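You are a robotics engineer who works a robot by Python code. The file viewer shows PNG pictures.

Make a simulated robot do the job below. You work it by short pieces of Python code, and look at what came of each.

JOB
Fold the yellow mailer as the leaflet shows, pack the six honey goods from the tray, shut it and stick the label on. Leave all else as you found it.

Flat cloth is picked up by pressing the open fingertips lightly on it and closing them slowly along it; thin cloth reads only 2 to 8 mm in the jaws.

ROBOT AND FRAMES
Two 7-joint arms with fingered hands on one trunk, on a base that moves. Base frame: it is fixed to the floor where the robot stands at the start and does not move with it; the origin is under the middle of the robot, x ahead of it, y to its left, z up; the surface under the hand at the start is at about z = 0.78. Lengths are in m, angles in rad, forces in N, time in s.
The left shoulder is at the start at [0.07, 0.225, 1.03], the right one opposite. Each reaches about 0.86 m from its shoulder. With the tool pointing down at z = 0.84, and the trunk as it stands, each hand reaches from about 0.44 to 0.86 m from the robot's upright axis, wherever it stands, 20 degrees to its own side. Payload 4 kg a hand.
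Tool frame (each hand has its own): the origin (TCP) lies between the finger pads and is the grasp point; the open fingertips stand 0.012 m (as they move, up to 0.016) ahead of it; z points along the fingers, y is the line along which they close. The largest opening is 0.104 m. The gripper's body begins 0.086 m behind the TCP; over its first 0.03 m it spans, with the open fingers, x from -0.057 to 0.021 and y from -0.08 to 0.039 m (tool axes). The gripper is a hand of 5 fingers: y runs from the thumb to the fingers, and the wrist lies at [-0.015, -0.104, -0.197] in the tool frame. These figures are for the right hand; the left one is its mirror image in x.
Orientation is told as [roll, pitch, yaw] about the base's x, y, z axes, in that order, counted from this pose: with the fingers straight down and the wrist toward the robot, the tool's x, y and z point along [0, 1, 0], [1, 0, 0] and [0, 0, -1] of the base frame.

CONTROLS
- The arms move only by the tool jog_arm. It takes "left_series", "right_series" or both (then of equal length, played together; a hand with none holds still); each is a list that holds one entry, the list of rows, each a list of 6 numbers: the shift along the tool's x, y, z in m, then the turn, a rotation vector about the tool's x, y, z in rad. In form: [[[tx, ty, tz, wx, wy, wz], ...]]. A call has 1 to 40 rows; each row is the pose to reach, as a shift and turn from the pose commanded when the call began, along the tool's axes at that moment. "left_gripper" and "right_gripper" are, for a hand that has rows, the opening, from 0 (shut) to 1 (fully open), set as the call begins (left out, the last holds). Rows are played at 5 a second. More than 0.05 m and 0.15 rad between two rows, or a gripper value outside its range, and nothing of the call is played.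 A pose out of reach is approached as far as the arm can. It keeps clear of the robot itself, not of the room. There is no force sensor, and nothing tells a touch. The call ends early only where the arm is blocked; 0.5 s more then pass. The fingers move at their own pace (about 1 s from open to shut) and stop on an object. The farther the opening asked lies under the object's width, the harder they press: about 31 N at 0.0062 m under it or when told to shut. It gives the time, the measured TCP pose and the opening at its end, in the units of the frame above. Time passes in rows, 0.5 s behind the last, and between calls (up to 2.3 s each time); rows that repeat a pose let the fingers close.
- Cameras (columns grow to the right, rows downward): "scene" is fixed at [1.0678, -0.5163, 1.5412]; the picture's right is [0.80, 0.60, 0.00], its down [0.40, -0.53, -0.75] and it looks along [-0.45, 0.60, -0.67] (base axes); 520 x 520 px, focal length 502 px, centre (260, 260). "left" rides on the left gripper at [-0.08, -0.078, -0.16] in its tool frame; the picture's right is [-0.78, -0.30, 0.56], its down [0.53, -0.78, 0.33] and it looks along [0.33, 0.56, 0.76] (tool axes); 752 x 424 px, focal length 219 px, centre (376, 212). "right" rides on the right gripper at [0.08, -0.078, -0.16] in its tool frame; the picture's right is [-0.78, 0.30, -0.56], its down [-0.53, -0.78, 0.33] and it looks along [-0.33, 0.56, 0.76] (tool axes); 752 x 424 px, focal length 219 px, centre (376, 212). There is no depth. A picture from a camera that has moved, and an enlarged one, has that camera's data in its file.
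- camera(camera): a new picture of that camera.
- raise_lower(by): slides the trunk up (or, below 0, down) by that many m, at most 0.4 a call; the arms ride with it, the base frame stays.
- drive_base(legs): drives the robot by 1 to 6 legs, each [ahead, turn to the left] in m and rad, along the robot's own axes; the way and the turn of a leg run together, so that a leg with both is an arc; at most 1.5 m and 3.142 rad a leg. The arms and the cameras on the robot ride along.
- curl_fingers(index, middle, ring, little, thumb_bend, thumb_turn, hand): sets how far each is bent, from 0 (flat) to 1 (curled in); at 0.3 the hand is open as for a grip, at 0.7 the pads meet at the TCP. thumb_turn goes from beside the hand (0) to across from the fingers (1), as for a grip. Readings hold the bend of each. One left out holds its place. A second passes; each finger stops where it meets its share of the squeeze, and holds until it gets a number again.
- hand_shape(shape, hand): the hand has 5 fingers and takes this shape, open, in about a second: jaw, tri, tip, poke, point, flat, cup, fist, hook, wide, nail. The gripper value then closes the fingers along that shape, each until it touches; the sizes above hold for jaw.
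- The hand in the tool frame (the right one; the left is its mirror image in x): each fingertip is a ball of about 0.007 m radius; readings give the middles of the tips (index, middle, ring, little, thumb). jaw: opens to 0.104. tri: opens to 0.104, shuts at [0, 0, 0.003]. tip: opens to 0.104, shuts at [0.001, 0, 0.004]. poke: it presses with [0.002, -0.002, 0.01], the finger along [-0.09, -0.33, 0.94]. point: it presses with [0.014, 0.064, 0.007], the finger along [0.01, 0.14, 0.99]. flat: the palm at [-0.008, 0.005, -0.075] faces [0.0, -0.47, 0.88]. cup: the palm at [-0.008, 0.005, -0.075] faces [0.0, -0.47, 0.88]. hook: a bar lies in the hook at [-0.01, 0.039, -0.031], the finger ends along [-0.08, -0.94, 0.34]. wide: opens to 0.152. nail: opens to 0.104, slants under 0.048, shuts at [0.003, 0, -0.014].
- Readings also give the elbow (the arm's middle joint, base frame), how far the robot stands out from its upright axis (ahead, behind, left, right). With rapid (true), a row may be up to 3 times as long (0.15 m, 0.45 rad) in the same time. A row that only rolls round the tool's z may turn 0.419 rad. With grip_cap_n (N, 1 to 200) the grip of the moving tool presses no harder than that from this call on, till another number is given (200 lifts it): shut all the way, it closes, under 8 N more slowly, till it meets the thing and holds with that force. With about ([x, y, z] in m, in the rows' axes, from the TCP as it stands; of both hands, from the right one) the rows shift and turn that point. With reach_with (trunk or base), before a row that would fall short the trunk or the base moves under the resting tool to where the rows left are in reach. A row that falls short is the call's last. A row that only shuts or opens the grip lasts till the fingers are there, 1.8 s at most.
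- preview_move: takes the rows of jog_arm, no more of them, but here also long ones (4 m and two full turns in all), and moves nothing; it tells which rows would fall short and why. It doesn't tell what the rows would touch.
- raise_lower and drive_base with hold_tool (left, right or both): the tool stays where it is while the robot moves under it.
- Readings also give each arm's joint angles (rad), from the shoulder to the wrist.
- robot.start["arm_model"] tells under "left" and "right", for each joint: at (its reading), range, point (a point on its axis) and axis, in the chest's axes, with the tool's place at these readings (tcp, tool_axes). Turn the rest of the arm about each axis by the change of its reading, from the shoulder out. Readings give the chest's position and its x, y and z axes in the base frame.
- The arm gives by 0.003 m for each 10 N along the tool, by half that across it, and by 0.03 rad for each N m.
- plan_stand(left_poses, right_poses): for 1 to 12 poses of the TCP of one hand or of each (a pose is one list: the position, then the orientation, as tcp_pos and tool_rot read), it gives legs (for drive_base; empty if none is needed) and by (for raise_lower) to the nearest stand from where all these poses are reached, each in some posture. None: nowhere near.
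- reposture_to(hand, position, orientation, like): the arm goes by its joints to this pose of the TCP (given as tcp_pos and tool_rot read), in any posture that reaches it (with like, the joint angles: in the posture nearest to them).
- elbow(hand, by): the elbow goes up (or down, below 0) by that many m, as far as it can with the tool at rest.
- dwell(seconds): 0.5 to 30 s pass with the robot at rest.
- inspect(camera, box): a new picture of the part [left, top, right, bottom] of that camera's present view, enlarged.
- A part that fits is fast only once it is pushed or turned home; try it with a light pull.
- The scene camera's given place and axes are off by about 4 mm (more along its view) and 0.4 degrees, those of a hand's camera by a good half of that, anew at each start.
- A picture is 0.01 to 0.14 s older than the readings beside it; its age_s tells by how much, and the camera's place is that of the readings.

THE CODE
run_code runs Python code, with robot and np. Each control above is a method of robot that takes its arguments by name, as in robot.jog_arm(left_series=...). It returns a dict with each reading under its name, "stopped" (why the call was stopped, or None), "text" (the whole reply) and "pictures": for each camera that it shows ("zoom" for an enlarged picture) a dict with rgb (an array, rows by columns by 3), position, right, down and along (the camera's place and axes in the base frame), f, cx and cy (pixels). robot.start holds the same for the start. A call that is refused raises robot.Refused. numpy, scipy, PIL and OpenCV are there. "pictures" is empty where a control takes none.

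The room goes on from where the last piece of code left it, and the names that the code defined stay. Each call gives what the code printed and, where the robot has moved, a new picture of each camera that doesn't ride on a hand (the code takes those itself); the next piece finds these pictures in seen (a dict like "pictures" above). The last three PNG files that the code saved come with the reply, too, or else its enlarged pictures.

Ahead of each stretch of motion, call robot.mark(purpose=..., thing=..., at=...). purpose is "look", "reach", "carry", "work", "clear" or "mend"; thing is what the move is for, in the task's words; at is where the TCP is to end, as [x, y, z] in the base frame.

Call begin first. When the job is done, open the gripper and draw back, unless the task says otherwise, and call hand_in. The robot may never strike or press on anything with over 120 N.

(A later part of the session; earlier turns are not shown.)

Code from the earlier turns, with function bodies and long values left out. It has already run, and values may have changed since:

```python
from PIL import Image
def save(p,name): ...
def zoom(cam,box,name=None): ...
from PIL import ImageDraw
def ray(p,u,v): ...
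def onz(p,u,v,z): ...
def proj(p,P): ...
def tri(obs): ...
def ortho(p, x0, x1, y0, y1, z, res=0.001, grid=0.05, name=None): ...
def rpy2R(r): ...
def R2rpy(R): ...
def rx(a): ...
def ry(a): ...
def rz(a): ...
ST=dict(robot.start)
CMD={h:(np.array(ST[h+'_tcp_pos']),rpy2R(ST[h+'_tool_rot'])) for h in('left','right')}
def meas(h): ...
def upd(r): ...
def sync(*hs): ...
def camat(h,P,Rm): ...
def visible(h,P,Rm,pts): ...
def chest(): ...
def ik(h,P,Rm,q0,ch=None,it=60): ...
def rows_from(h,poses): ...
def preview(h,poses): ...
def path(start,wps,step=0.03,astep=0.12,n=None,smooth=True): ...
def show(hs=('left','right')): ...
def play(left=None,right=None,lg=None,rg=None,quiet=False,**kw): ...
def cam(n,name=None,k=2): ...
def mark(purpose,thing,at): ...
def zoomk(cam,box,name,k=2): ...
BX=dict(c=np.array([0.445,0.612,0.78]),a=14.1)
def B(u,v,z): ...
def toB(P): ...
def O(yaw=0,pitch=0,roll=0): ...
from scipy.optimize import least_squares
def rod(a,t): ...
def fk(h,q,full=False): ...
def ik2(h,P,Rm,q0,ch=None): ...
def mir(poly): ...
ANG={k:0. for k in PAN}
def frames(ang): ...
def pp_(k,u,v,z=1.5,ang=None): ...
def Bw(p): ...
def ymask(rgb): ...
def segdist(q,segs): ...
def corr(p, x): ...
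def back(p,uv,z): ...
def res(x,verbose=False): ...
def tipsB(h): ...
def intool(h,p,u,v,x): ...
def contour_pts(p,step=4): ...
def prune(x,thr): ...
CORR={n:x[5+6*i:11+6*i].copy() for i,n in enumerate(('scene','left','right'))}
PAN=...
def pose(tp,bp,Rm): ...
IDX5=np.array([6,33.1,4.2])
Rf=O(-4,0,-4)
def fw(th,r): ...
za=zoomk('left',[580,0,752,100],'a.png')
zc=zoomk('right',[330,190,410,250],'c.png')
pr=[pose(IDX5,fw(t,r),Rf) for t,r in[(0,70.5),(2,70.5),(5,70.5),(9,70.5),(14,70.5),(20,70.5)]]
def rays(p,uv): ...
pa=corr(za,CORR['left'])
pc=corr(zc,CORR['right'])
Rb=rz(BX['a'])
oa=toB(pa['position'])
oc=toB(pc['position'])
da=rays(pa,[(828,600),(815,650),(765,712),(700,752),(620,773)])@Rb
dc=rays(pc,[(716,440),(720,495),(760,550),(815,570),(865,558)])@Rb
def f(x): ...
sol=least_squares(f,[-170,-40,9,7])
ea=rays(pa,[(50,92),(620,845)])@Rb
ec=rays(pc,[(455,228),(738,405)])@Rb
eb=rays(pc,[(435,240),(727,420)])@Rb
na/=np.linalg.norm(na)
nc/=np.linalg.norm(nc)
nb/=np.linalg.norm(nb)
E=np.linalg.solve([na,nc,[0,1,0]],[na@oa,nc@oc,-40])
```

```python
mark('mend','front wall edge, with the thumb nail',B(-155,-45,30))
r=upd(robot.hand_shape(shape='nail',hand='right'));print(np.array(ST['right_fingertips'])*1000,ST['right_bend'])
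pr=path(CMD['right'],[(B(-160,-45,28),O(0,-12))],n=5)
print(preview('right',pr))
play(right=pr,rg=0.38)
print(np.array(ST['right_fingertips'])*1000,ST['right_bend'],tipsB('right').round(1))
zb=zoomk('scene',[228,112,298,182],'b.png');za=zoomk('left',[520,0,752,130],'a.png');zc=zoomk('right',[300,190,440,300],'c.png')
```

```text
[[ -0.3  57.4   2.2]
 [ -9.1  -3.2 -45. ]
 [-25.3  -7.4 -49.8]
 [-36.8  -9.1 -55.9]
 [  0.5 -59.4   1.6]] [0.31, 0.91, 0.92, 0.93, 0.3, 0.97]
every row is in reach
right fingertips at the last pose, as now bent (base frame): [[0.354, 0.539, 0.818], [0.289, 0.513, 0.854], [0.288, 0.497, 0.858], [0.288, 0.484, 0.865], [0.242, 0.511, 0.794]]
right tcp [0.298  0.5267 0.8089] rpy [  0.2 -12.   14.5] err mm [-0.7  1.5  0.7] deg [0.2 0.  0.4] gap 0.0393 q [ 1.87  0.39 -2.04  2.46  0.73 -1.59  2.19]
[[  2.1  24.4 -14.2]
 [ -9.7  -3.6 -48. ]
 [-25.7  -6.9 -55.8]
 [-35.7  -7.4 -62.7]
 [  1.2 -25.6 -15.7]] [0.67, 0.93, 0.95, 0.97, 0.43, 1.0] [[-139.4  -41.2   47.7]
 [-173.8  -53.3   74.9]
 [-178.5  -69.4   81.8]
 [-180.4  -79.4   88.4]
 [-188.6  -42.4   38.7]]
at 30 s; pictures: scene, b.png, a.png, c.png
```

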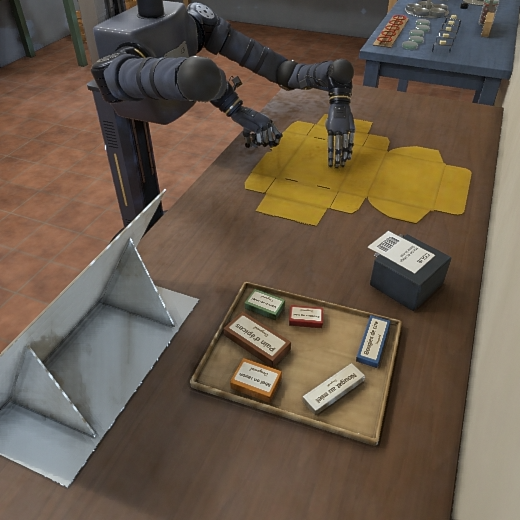

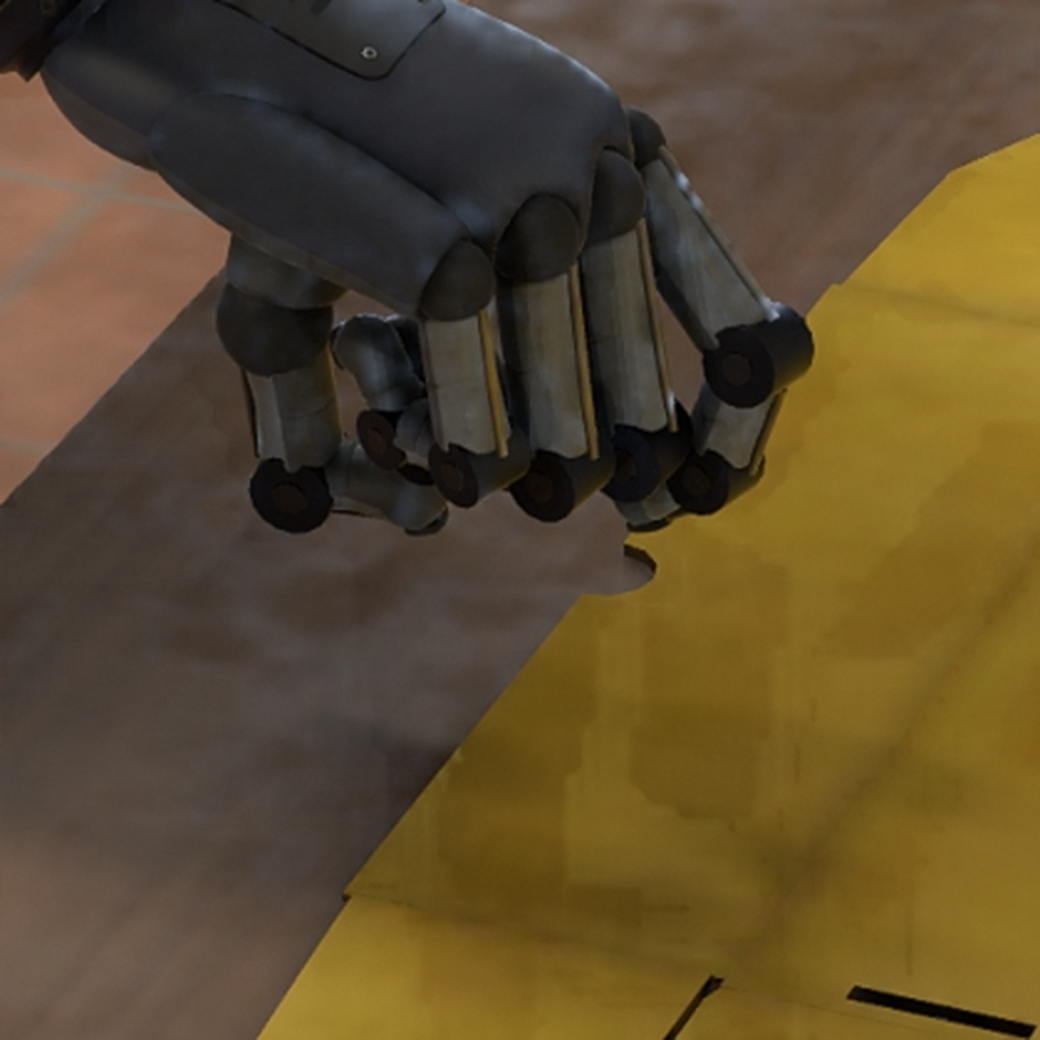

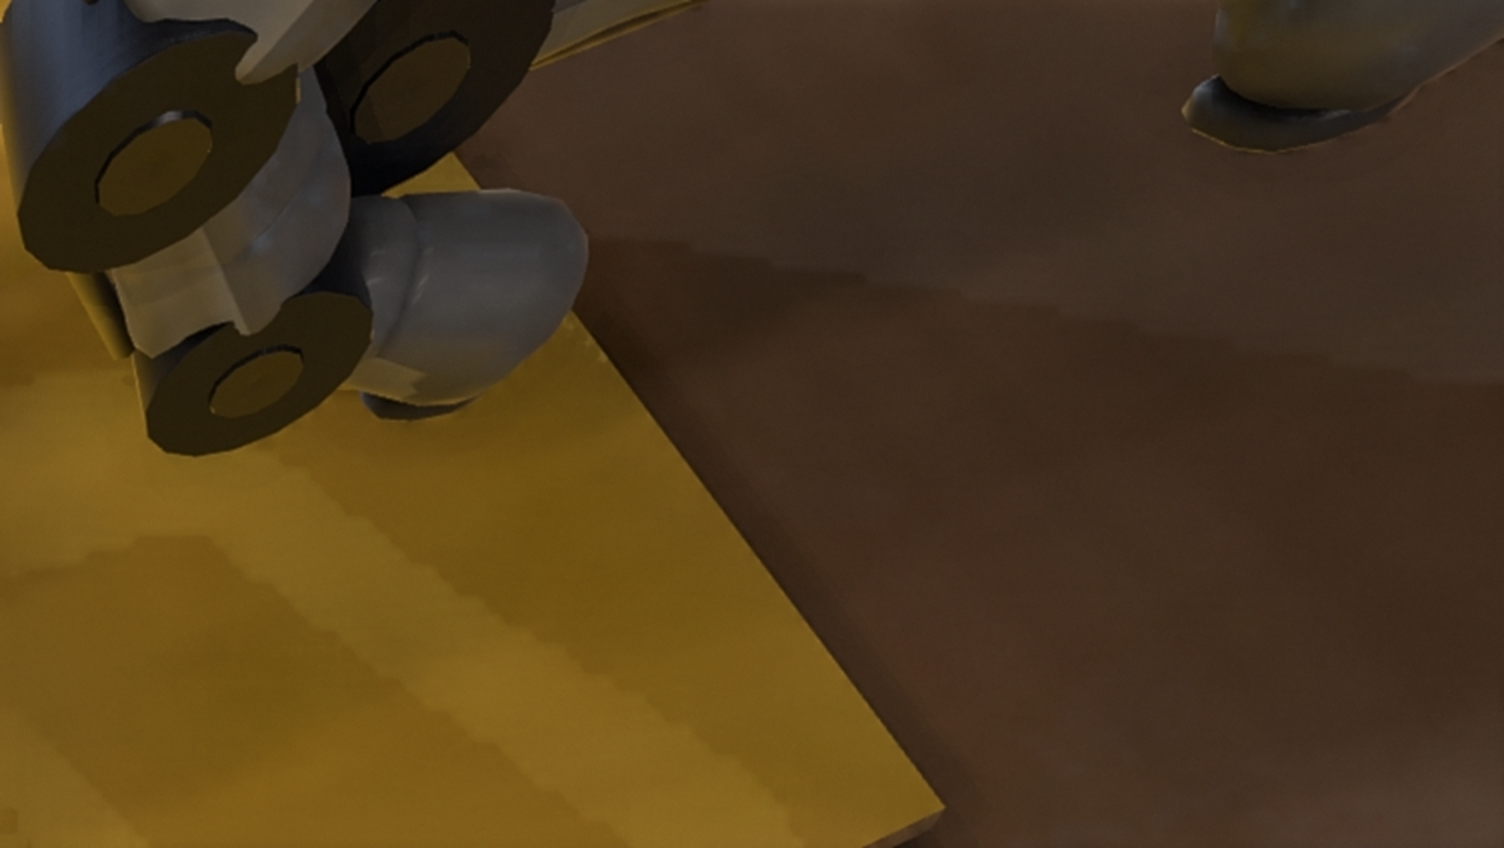

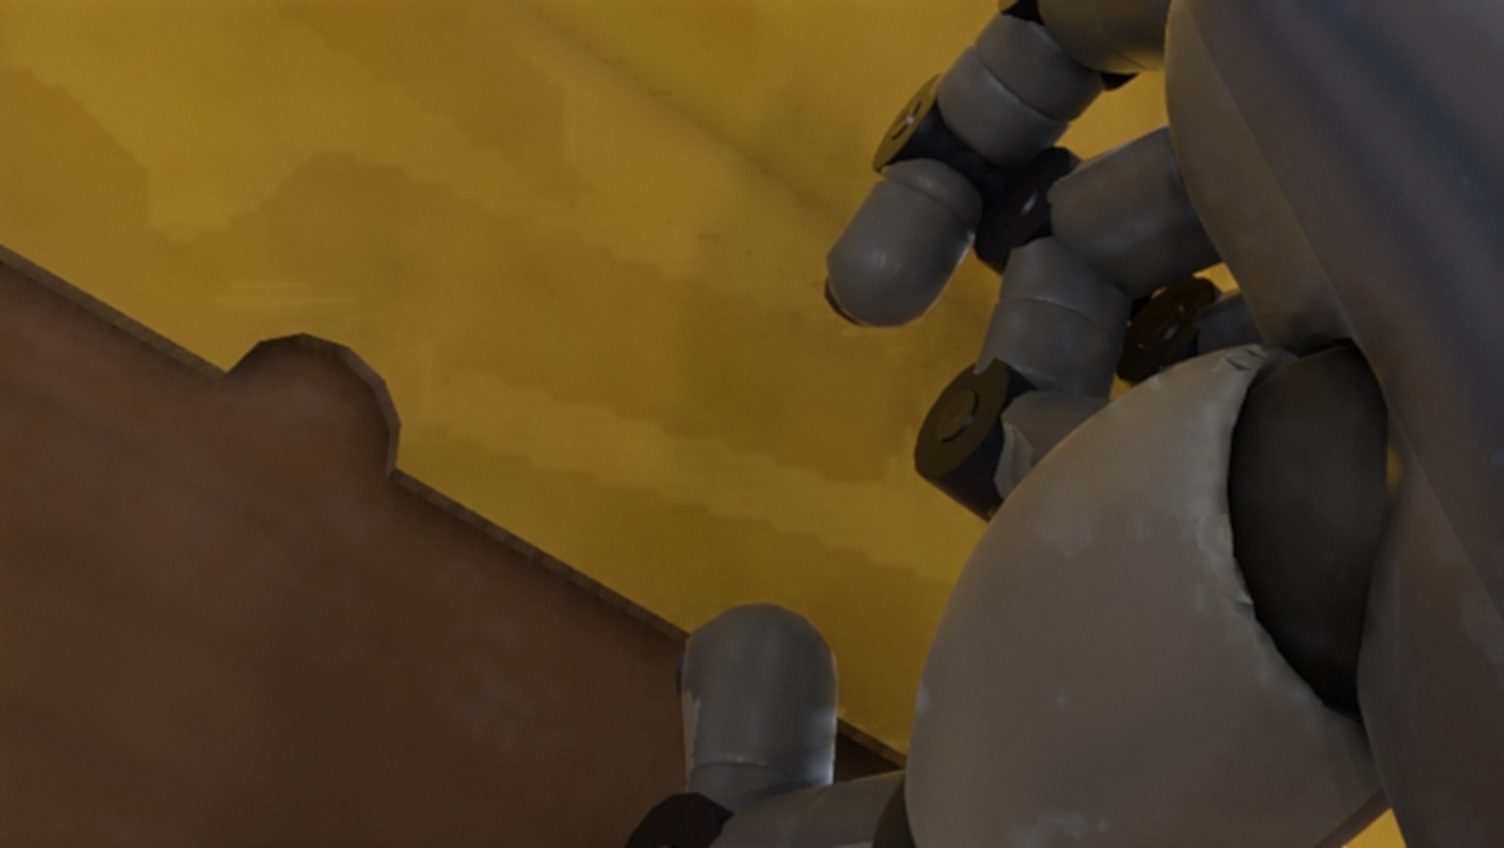

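```python
TH=np.array([1.2,-25.6,-15.7]);Rf=O(0,-6)
pr=[pose(TH,[-182,-43,26],O(0,-9)),pose(TH,[-177,-43,14],Rf),pose(TH,[-175,-43,9.5],Rf),pose(TH,[-174,-43,7.5],Rf),pose(TH,[-172,-43,7.5],Rf),pose(TH,[-169,-43,7.5],Rf),pose(TH,[-166,-43,7.5],Rf),pose(TH,[-164,-43,7.5],Rf)]
mark('work','fold front wall up',pr[-1][0])
play(right=pr)
print(np.array(ST['right_fingertips'])[[0,4]]*1000,ST['right_bend'],tipsB('right').round(1)[[0,4]])
zb=zoomk('scene',[235,130,285,180],'b.png');za=zoomk('left',[600,10,752,110],'a.png');zc=zoomk('right',[320,240,400,300],'c.png')
```

```text
right tcp [0.3181 0.5303 0.776 ] rpy [ 0.  -5.8 14.4] err mm [-2.8 -1.3  1.2] deg [-0.   0.2  0.2] gap 0.0411 q [ 1.82  0.43 -2.08  2.34  0.74 -1.44  2.09]
[[  1.9  27.4 -14. ]
 [  1.  -28.9 -14.6]] [0.65, 0.93, 0.95, 0.96, 0.42, 1.0] [[-114.1  -42.8   12.5]
 [-170.2  -43.9    7.4]]
at 32 s; pictures: scene, b.png, a.png, c.png
```

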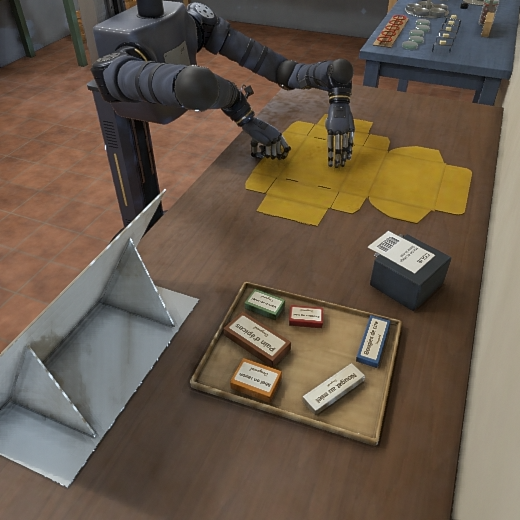

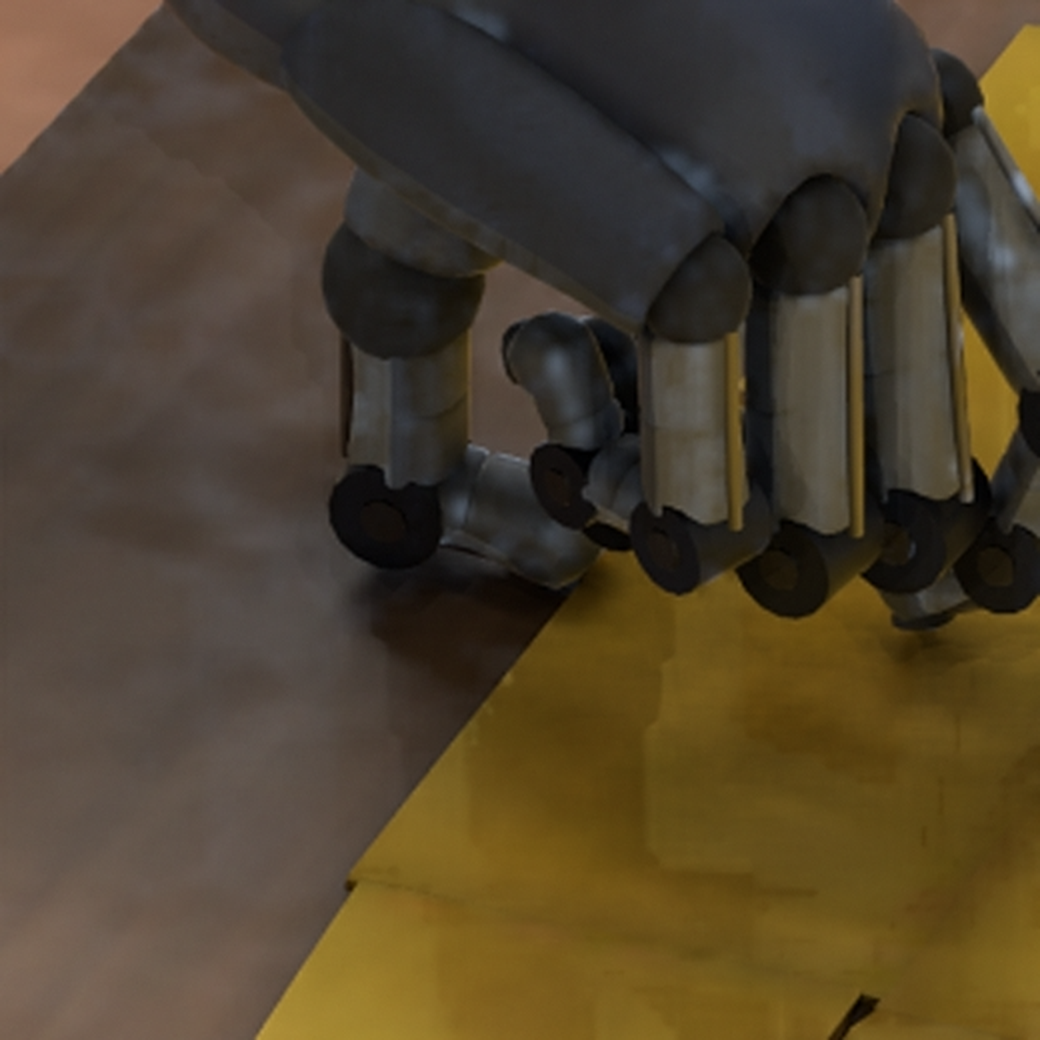

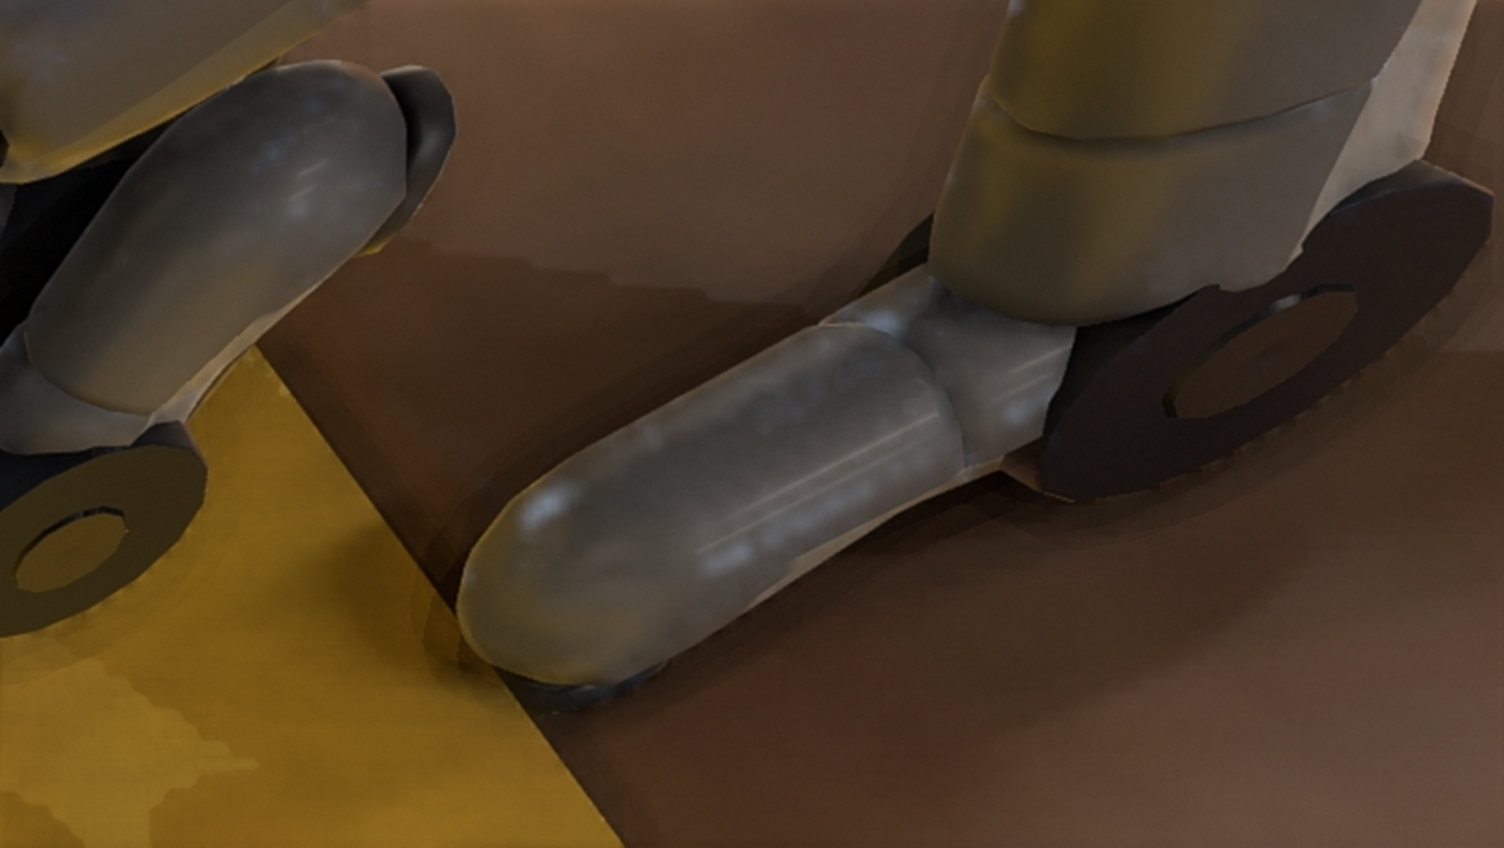

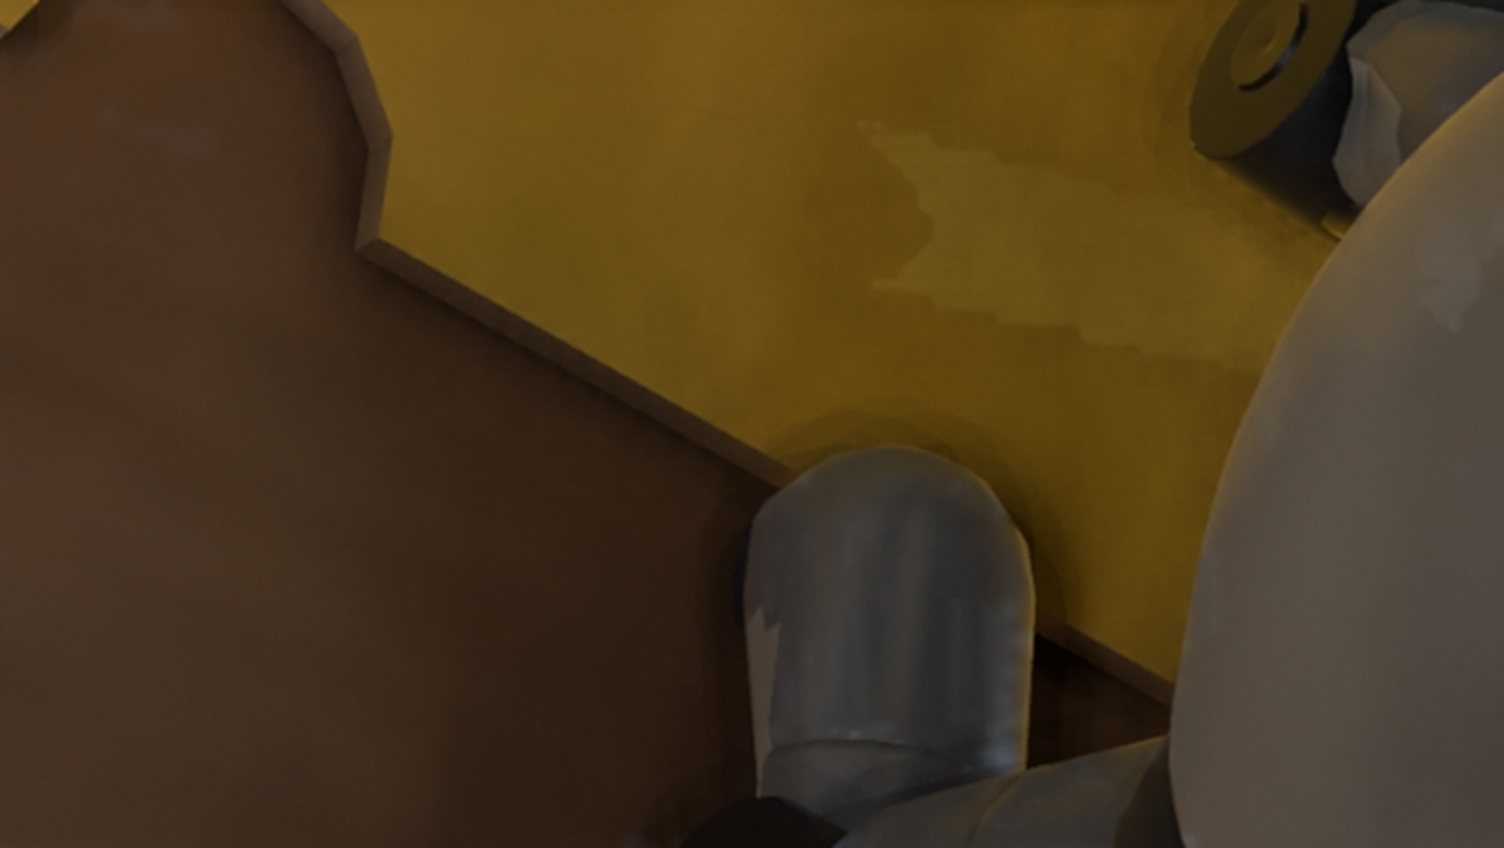

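```python
def fw2(th,r):
    t=np.radians(th);return np.array([-87.8-r*np.cos(t)-6.3,-43,7.5+r*np.sin(t)])
pr=[pose(TH,fw2(t,r),Rf) for t,r in[(1.5,69.5),(4,69.5),(7,69.5),(11,69.5),(15,69.5),(20,69.5)]]
play(right=pr)
print(np.array(ST['right_fingertips'])[[0,4]]*1000,ST['right_bend'],tipsB('right').round(1)[[0,4]])
zb=zoomk('scene',[225,110,305,190],'b.png');cam('left','a.png');
```

```text
right tcp [0.3258 0.533  0.7995] rpy [ 0.1 -6.1 14.3] err mm [0.5 0.2 1. ] deg [ 0.1 -0.1  0.1] gap 0.0407 q [ 1.86  0.45 -2.03  2.33  0.81 -1.43  2.04]
[[  1.9  27.4 -14. ]
 [  2.  -28.  -15.1]] [0.65, 0.93, 0.95, 0.96, 0.43, 1.0] [[-106.   -42.1   36.1]
 [-161.2  -42.1   31.4]]
at 34 s; pictures: scene, b.png, a.png
```

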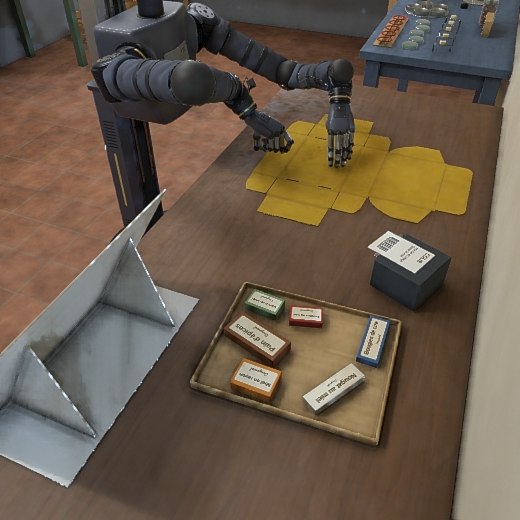

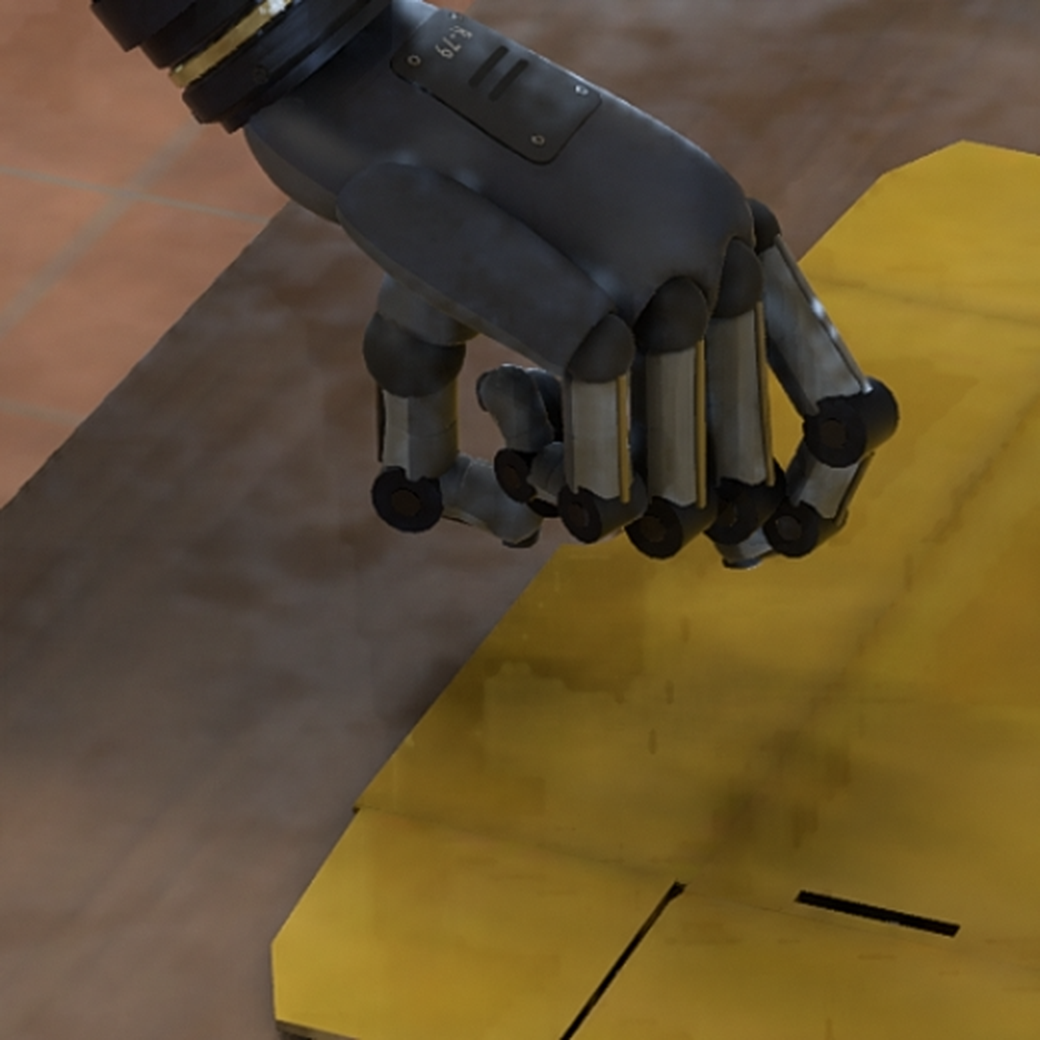

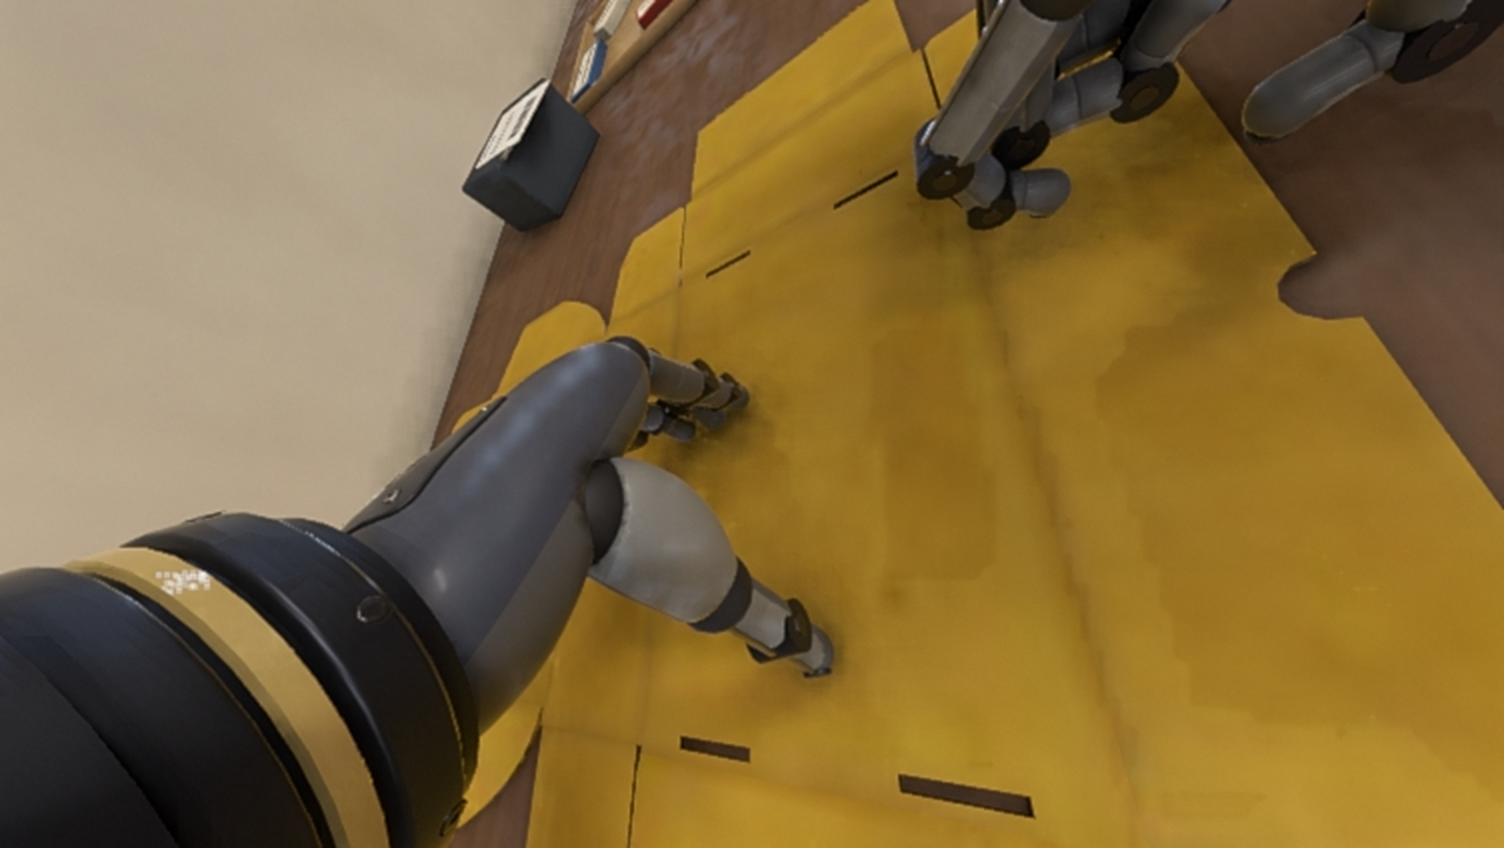

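```python
def cz(n,box,name=None,k=2):
    p=zoomk(n,box,name,k) if name else zoom(n,box); return corr(p,CORR[n])
def cc(n,name=None,k=2): return corr(cam(n,name,k),CORR[n])
def edges3d(ang,zs=(0,3),names=None):
    F=frames(ang);S=[]
    for k,(par,hp,d,poly) in PAN.items():
        if names and k not in names: continue
        Rr,t=F[k]
        for z in zs:
            P=np.array([[u,v,z] for u,v in poly])@Rr.T+t
            S+= [(P[i],P[(i+1)%len(P)]) for i in range(len(P))]
    return np.array(S)
def overlay(p,name,ang=None,k=2,names=None,zs=(1.5,),extra=None):
    I=Image.fromarray(p['rgb']);I=I.resize((I.width*k,I.height*k),Image.LANCZOS);d=ImageDraw.Draw(I)
    for a,b in edges3d(ang or ANG,zs,names):
        Q=Bw(np.linspace(a,b,12));ok=(Q-p['position'])@p['along']>0.02
        if ok.sum()>1: d.line([tuple(x) for x in proj(p,Q[ok])*k],fill=(0,255,255),width=1)
    for e in extra if extra is not None else []:
        u,v=proj(p,Bw(e))*k;d.ellipse([u-3,v-3,u+3,v+3],outline=(255,0,0))
    I.save(name)
def fitbox(ps,free=(),pose=True,thr=(6,3,2),zs=(0,3),names=None,apply=True):
    obs=[(p,contour_pts(p)) for p in ps]
    c0=BX['c'].copy();a0=BX['a']
    def model(x):
        ang=dict(ANG)
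        for i,k in enumerate(free): ang[k]=x[3+i]
        S=edges3d(ang,zs,names);return c0+np.r_[x[:2],0]/1000+S@rz(a0+x[2]).T/1000,ang
    def dist(S,p,uv):
        dep=(S-p['position'])@p['along'];ok=(dep>0.02).all(1);sg=proj(p,S[ok]);dd=dep[ok].mean(1)
        a=sg[:,0];b=sg[:,1]-a
        t=np.clip(((uv[:,None]-a)*b).sum(-1)/((b*b).sum(-1)+1e-9),0,1)
        D=np.linalg.norm(uv[:,None]-a-t[...,None]*b,axis=-1);j=D.argmin(1)
        return D[np.arange(len(uv)),j]*dd[j]/p['f']*1000
    x=np.r_[0,0,0,[ANG[k] for k in free]].astype(float);x00=x.copy()
    for th in thr:
        S,_=model(x);ob=[(p,uv[dist(S,p,uv)<th]) for p,uv in obs]
        f=lambda x:np.concatenate([dist(model(x)[0],p,uv) for p,uv in ob if len(uv)]+[x[:3]*(0.01 if pose else 100),(x[3:]-x00[3:])*0.01])
        s=least_squares(f,x,loss='soft_l1',f_scale=0.5,diff_step=None,x_scale=1.0);x=s.x
    print('fit dxy,da',x[:3].round(2),{k:round(x[3+i],1) for i,k in enumerate(free)},'n',[len(u) for _,u in ob],'of',[len(u) for _,u in obs],'med',np.median(s.fun).round(2))
    if apply:
        BX['c']=c0+np.r_[x[:2],0]/1000;BX['a']=a0+x[2];ANG.update(model(x)[1])
    return x
ps=[cz('scene',[235,105,365,235]),cz('scene',[350,105,480,235]),cc('left'),cc('right')]
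fitbox(ps,free=('front',),thr=(12,6,3,2),zs=(3,))
overlay(ps[0],'a.png',zs=(3,));overlay(ps[2],'b.png',zs=(3,))
print(BX,tipsB('left').round(1))
```

```text
fit dxy,da [0. 0. 0.] {'front': np.float64(-5.0)} n [226, 211, 146, 77] of [511, 387, 460, 320] med 0.56
{'c': array([0.4428, 0.608 , 0.7802]), 'a': np.float64(14.170148430603804)} [[ 34.8 -21.5  10.8]
 [ 50.8 -17.4  10.1]
 [ 67.6 -11.8  14.3]
 [ 80.2  -4.4  33.5]
 [ -0.3  91.3   9. ]]
at 34 s; pictures: a.png, b.png
```

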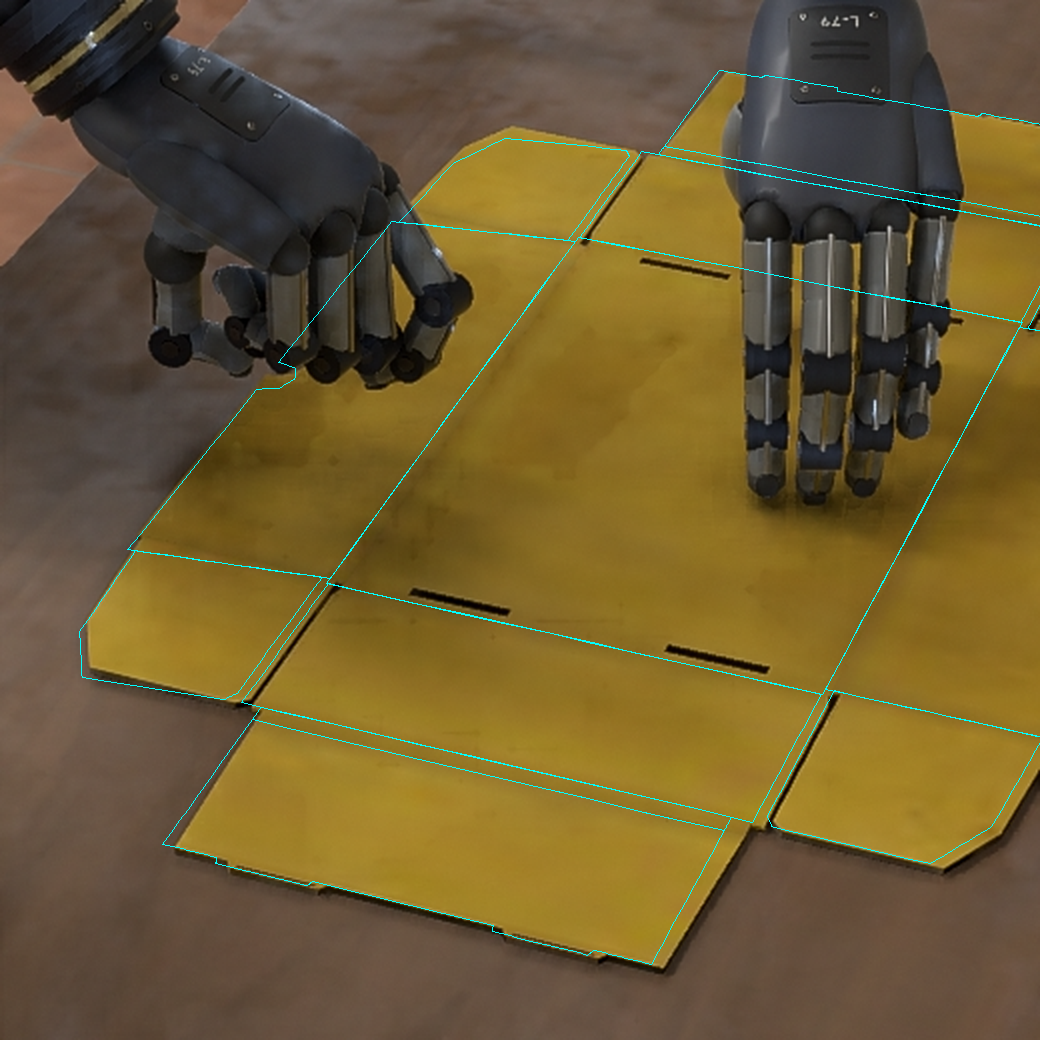

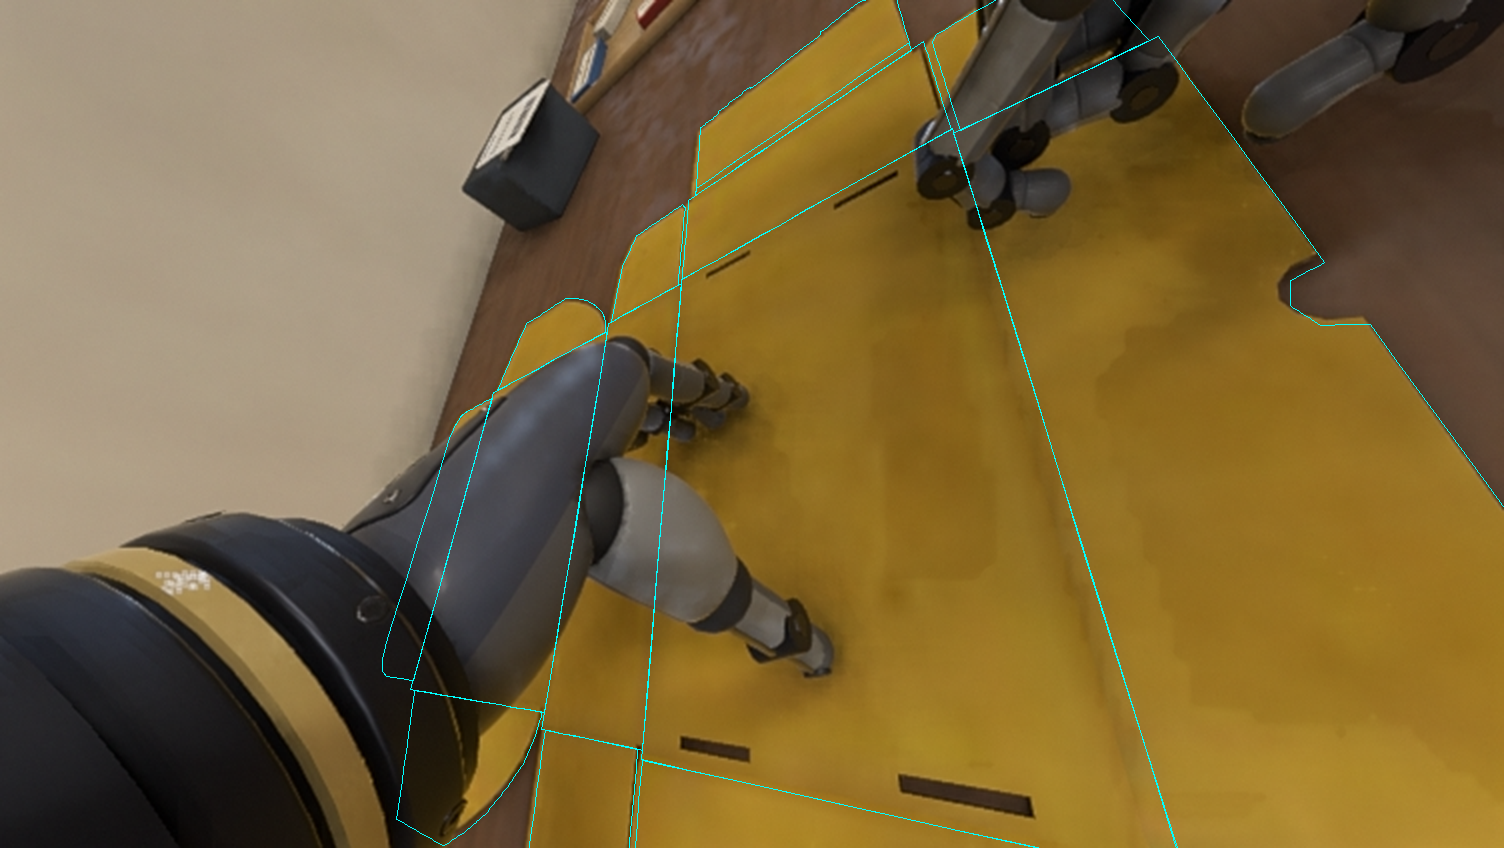

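```python
def inner_edge(k,a,b):
    # True for crease lines (not silhouettes while flat)
    for kk,(par,hp,d,poly) in PAN.items():
        if par is None or k not in(kk,par): continue
        if abs((a[0]-hp[0])*d[0]+(a[1]-hp[1])*d[1])<0.6 and abs((b[0]-hp[0])*d[0]+(b[1]-hp[1])*d[1])<0.6 and abs(ANG[kk])<15: return True
    return False
def edges3d(ang,zs=(0,3),names=None,outer=False):
    F=frames(ang);S=[]
    for k,(par,hp,d,poly) in PAN.items():
        if names and k not in names: continue
        Rr,t=F[k]
        idx=[i for i in range(len(poly)) if not(outer and inner_edge(k,poly[i],poly[(i+1)%len(poly)]))]
        for z in zs:
            P=np.array([[u,v,z] for u,v in poly])@Rr.T+t
            S+= [(P[i],P[(i+1)%len(P)]) for i in idx]
    return np.array(S)
def fitbox(ps,free=(),move=True,thr=(6,3,2),zs=(0,3),names=None,apply=True):
    obs=[(p,contour_pts(p)) for p in ps]
    c0=BX['c'].copy();a0=BX['a']
    def model(x):
        ang=dict(ANG)
        for i,k in enumerate(free): ang[k]=x[3+i]
        S=edges3d(ang,zs,names,True);return c0+np.array([x[0],x[1],0])/1000+S@rz(a0+x[2]).T/1000,ang
    def dist(S,p,uv):
        dep=(S-p['position'])@p['along'];ok=(dep>0.02).all(1);sg=proj(p,S[ok]);dd=dep[ok].mean(1)
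        a=sg[:,0];b=sg[:,1]-a
        t=np.clip(((uv[:,None]-a)*b).sum(-1)/((b*b).sum(-1)+1e-9),0,1)
        E=uv[:,None]-a-t[...,None]*b;D=np.linalg.norm(E,axis=-1);j=D.argmin(1);i=np.arange(len(uv))
        return D[i,j]*dd[j]/p['f']*1000,np.sign(E[i,j,0]*b[j,1]-E[i,j,1]*b[j,0])
    x=np.array([0,0,0]+[ANG[k] for k in free],float);x00=x.copy()
    for th in thr:
        S,_=model(x);ob=[(p,uv[dist(S,p,uv)[0]<th]) for p,uv in obs];ob=[o for o in ob if len(o[1])]
        def f(x):
            S=model(x)[0];r=[dist(S,p,uv) for p,uv in ob]
            return np.concatenate([a for a,_ in r]),np.concatenate([b for _,b in r])
        for it in range(6):
            d0,sg=f(x);J=np.zeros((len(d0),len(x)))
            for i in range(0 if move else 3,len(x)):
                e=np.zeros(len(x));e[i]=0.002;J[:,i]=np.clip((f(x+e)[0]-d0)/0.002,-15,15)
            w=1/(1+(d0/(th/2.5))**2)
            x=x-np.linalg.solve((J.T*w)@J+0.3*np.eye(len(x)),(J.T*w)@d0)
    print('fit dxy,da',x[:3].round(2),{k:round(float(x[3+i]),1) for i,k in enumerate(free)},'n',[len(u) for _,u in ob],'of',[len(u) for _,u in obs],'med',np.median(d0).round(2))
    if apply:
        BX['c']=c0+np.array([x[0],x[1],0])/1000;BX['a']=a0+x[2];ANG.update(model(x)[1])
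    return x
ANG['front']=0
fitbox(ps,thr=(8,4,2),zs=(3,))
fitbox(ps,free=('front',),thr=(4,2),zs=(3,),apply=False)
overlay(ps[0],'a.png',zs=(3,))
print(BX,tipsB('left').round(1))
```

```text
fit dxy,da [ 3.78  0.76 -0.03] {} n [323, 337, 149, 126] of [511, 387, 460, 320] med 0.35
fit dxy,da [0.11 0.   0.01] {'front': 0.6} n [324, 337, 149, 116] of [511, 387, 460, 320] med 0.38
{'c': array([0.4466, 0.6088, 0.7802]), 'a': np.float64(14.139341837932584)} [[ 31.  -21.3  10.8]
 [ 46.9 -17.2  10.1]
 [ 63.8 -11.5  14.3]
 [ 76.3  -4.2  33.5]
 [ -4.2  91.4   9. ]]
at 34 s; pictures: a.png
```

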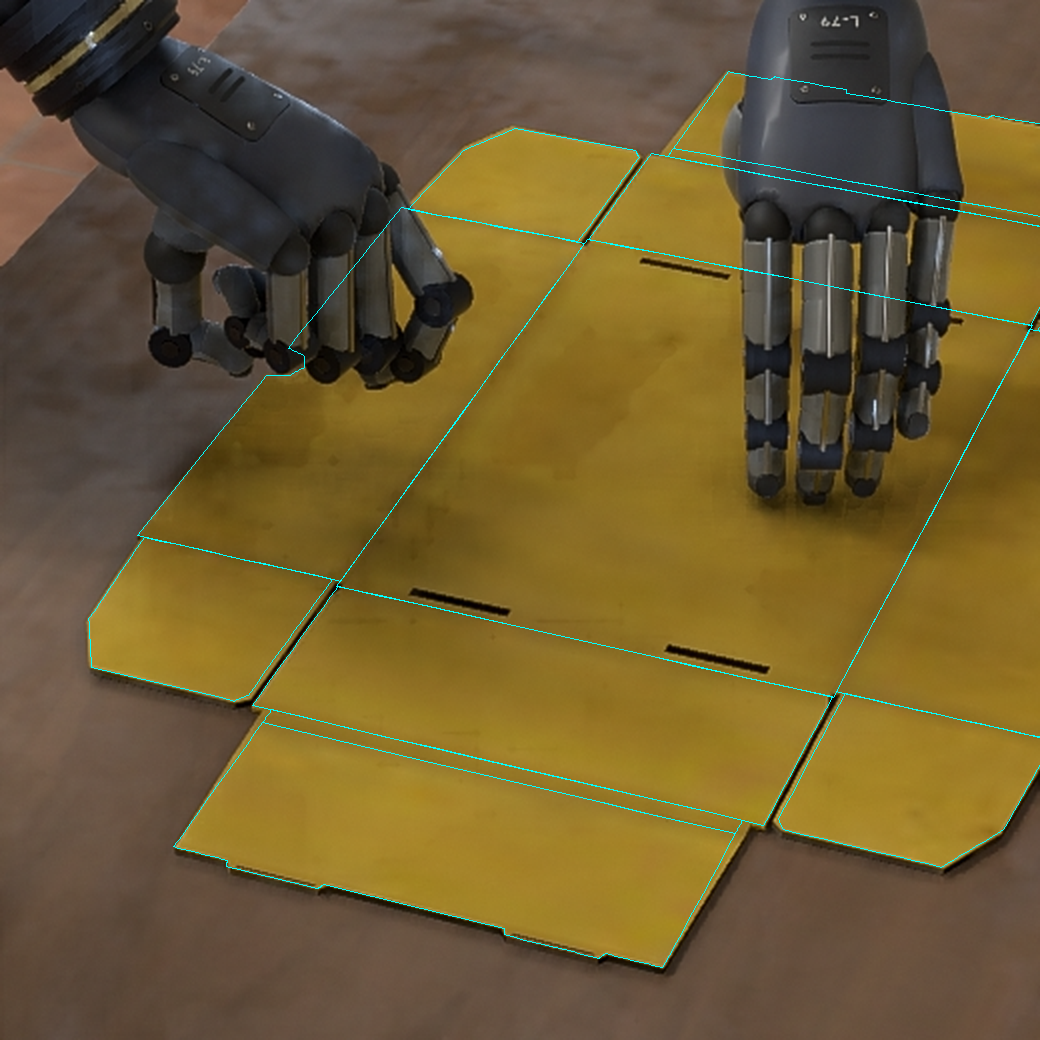

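```python
pR=cc('right','a.png');pS=cz('scene',[200,100,290,190],'b.png')
```

```text
at 34 s; pictures: a.png, b.png
```

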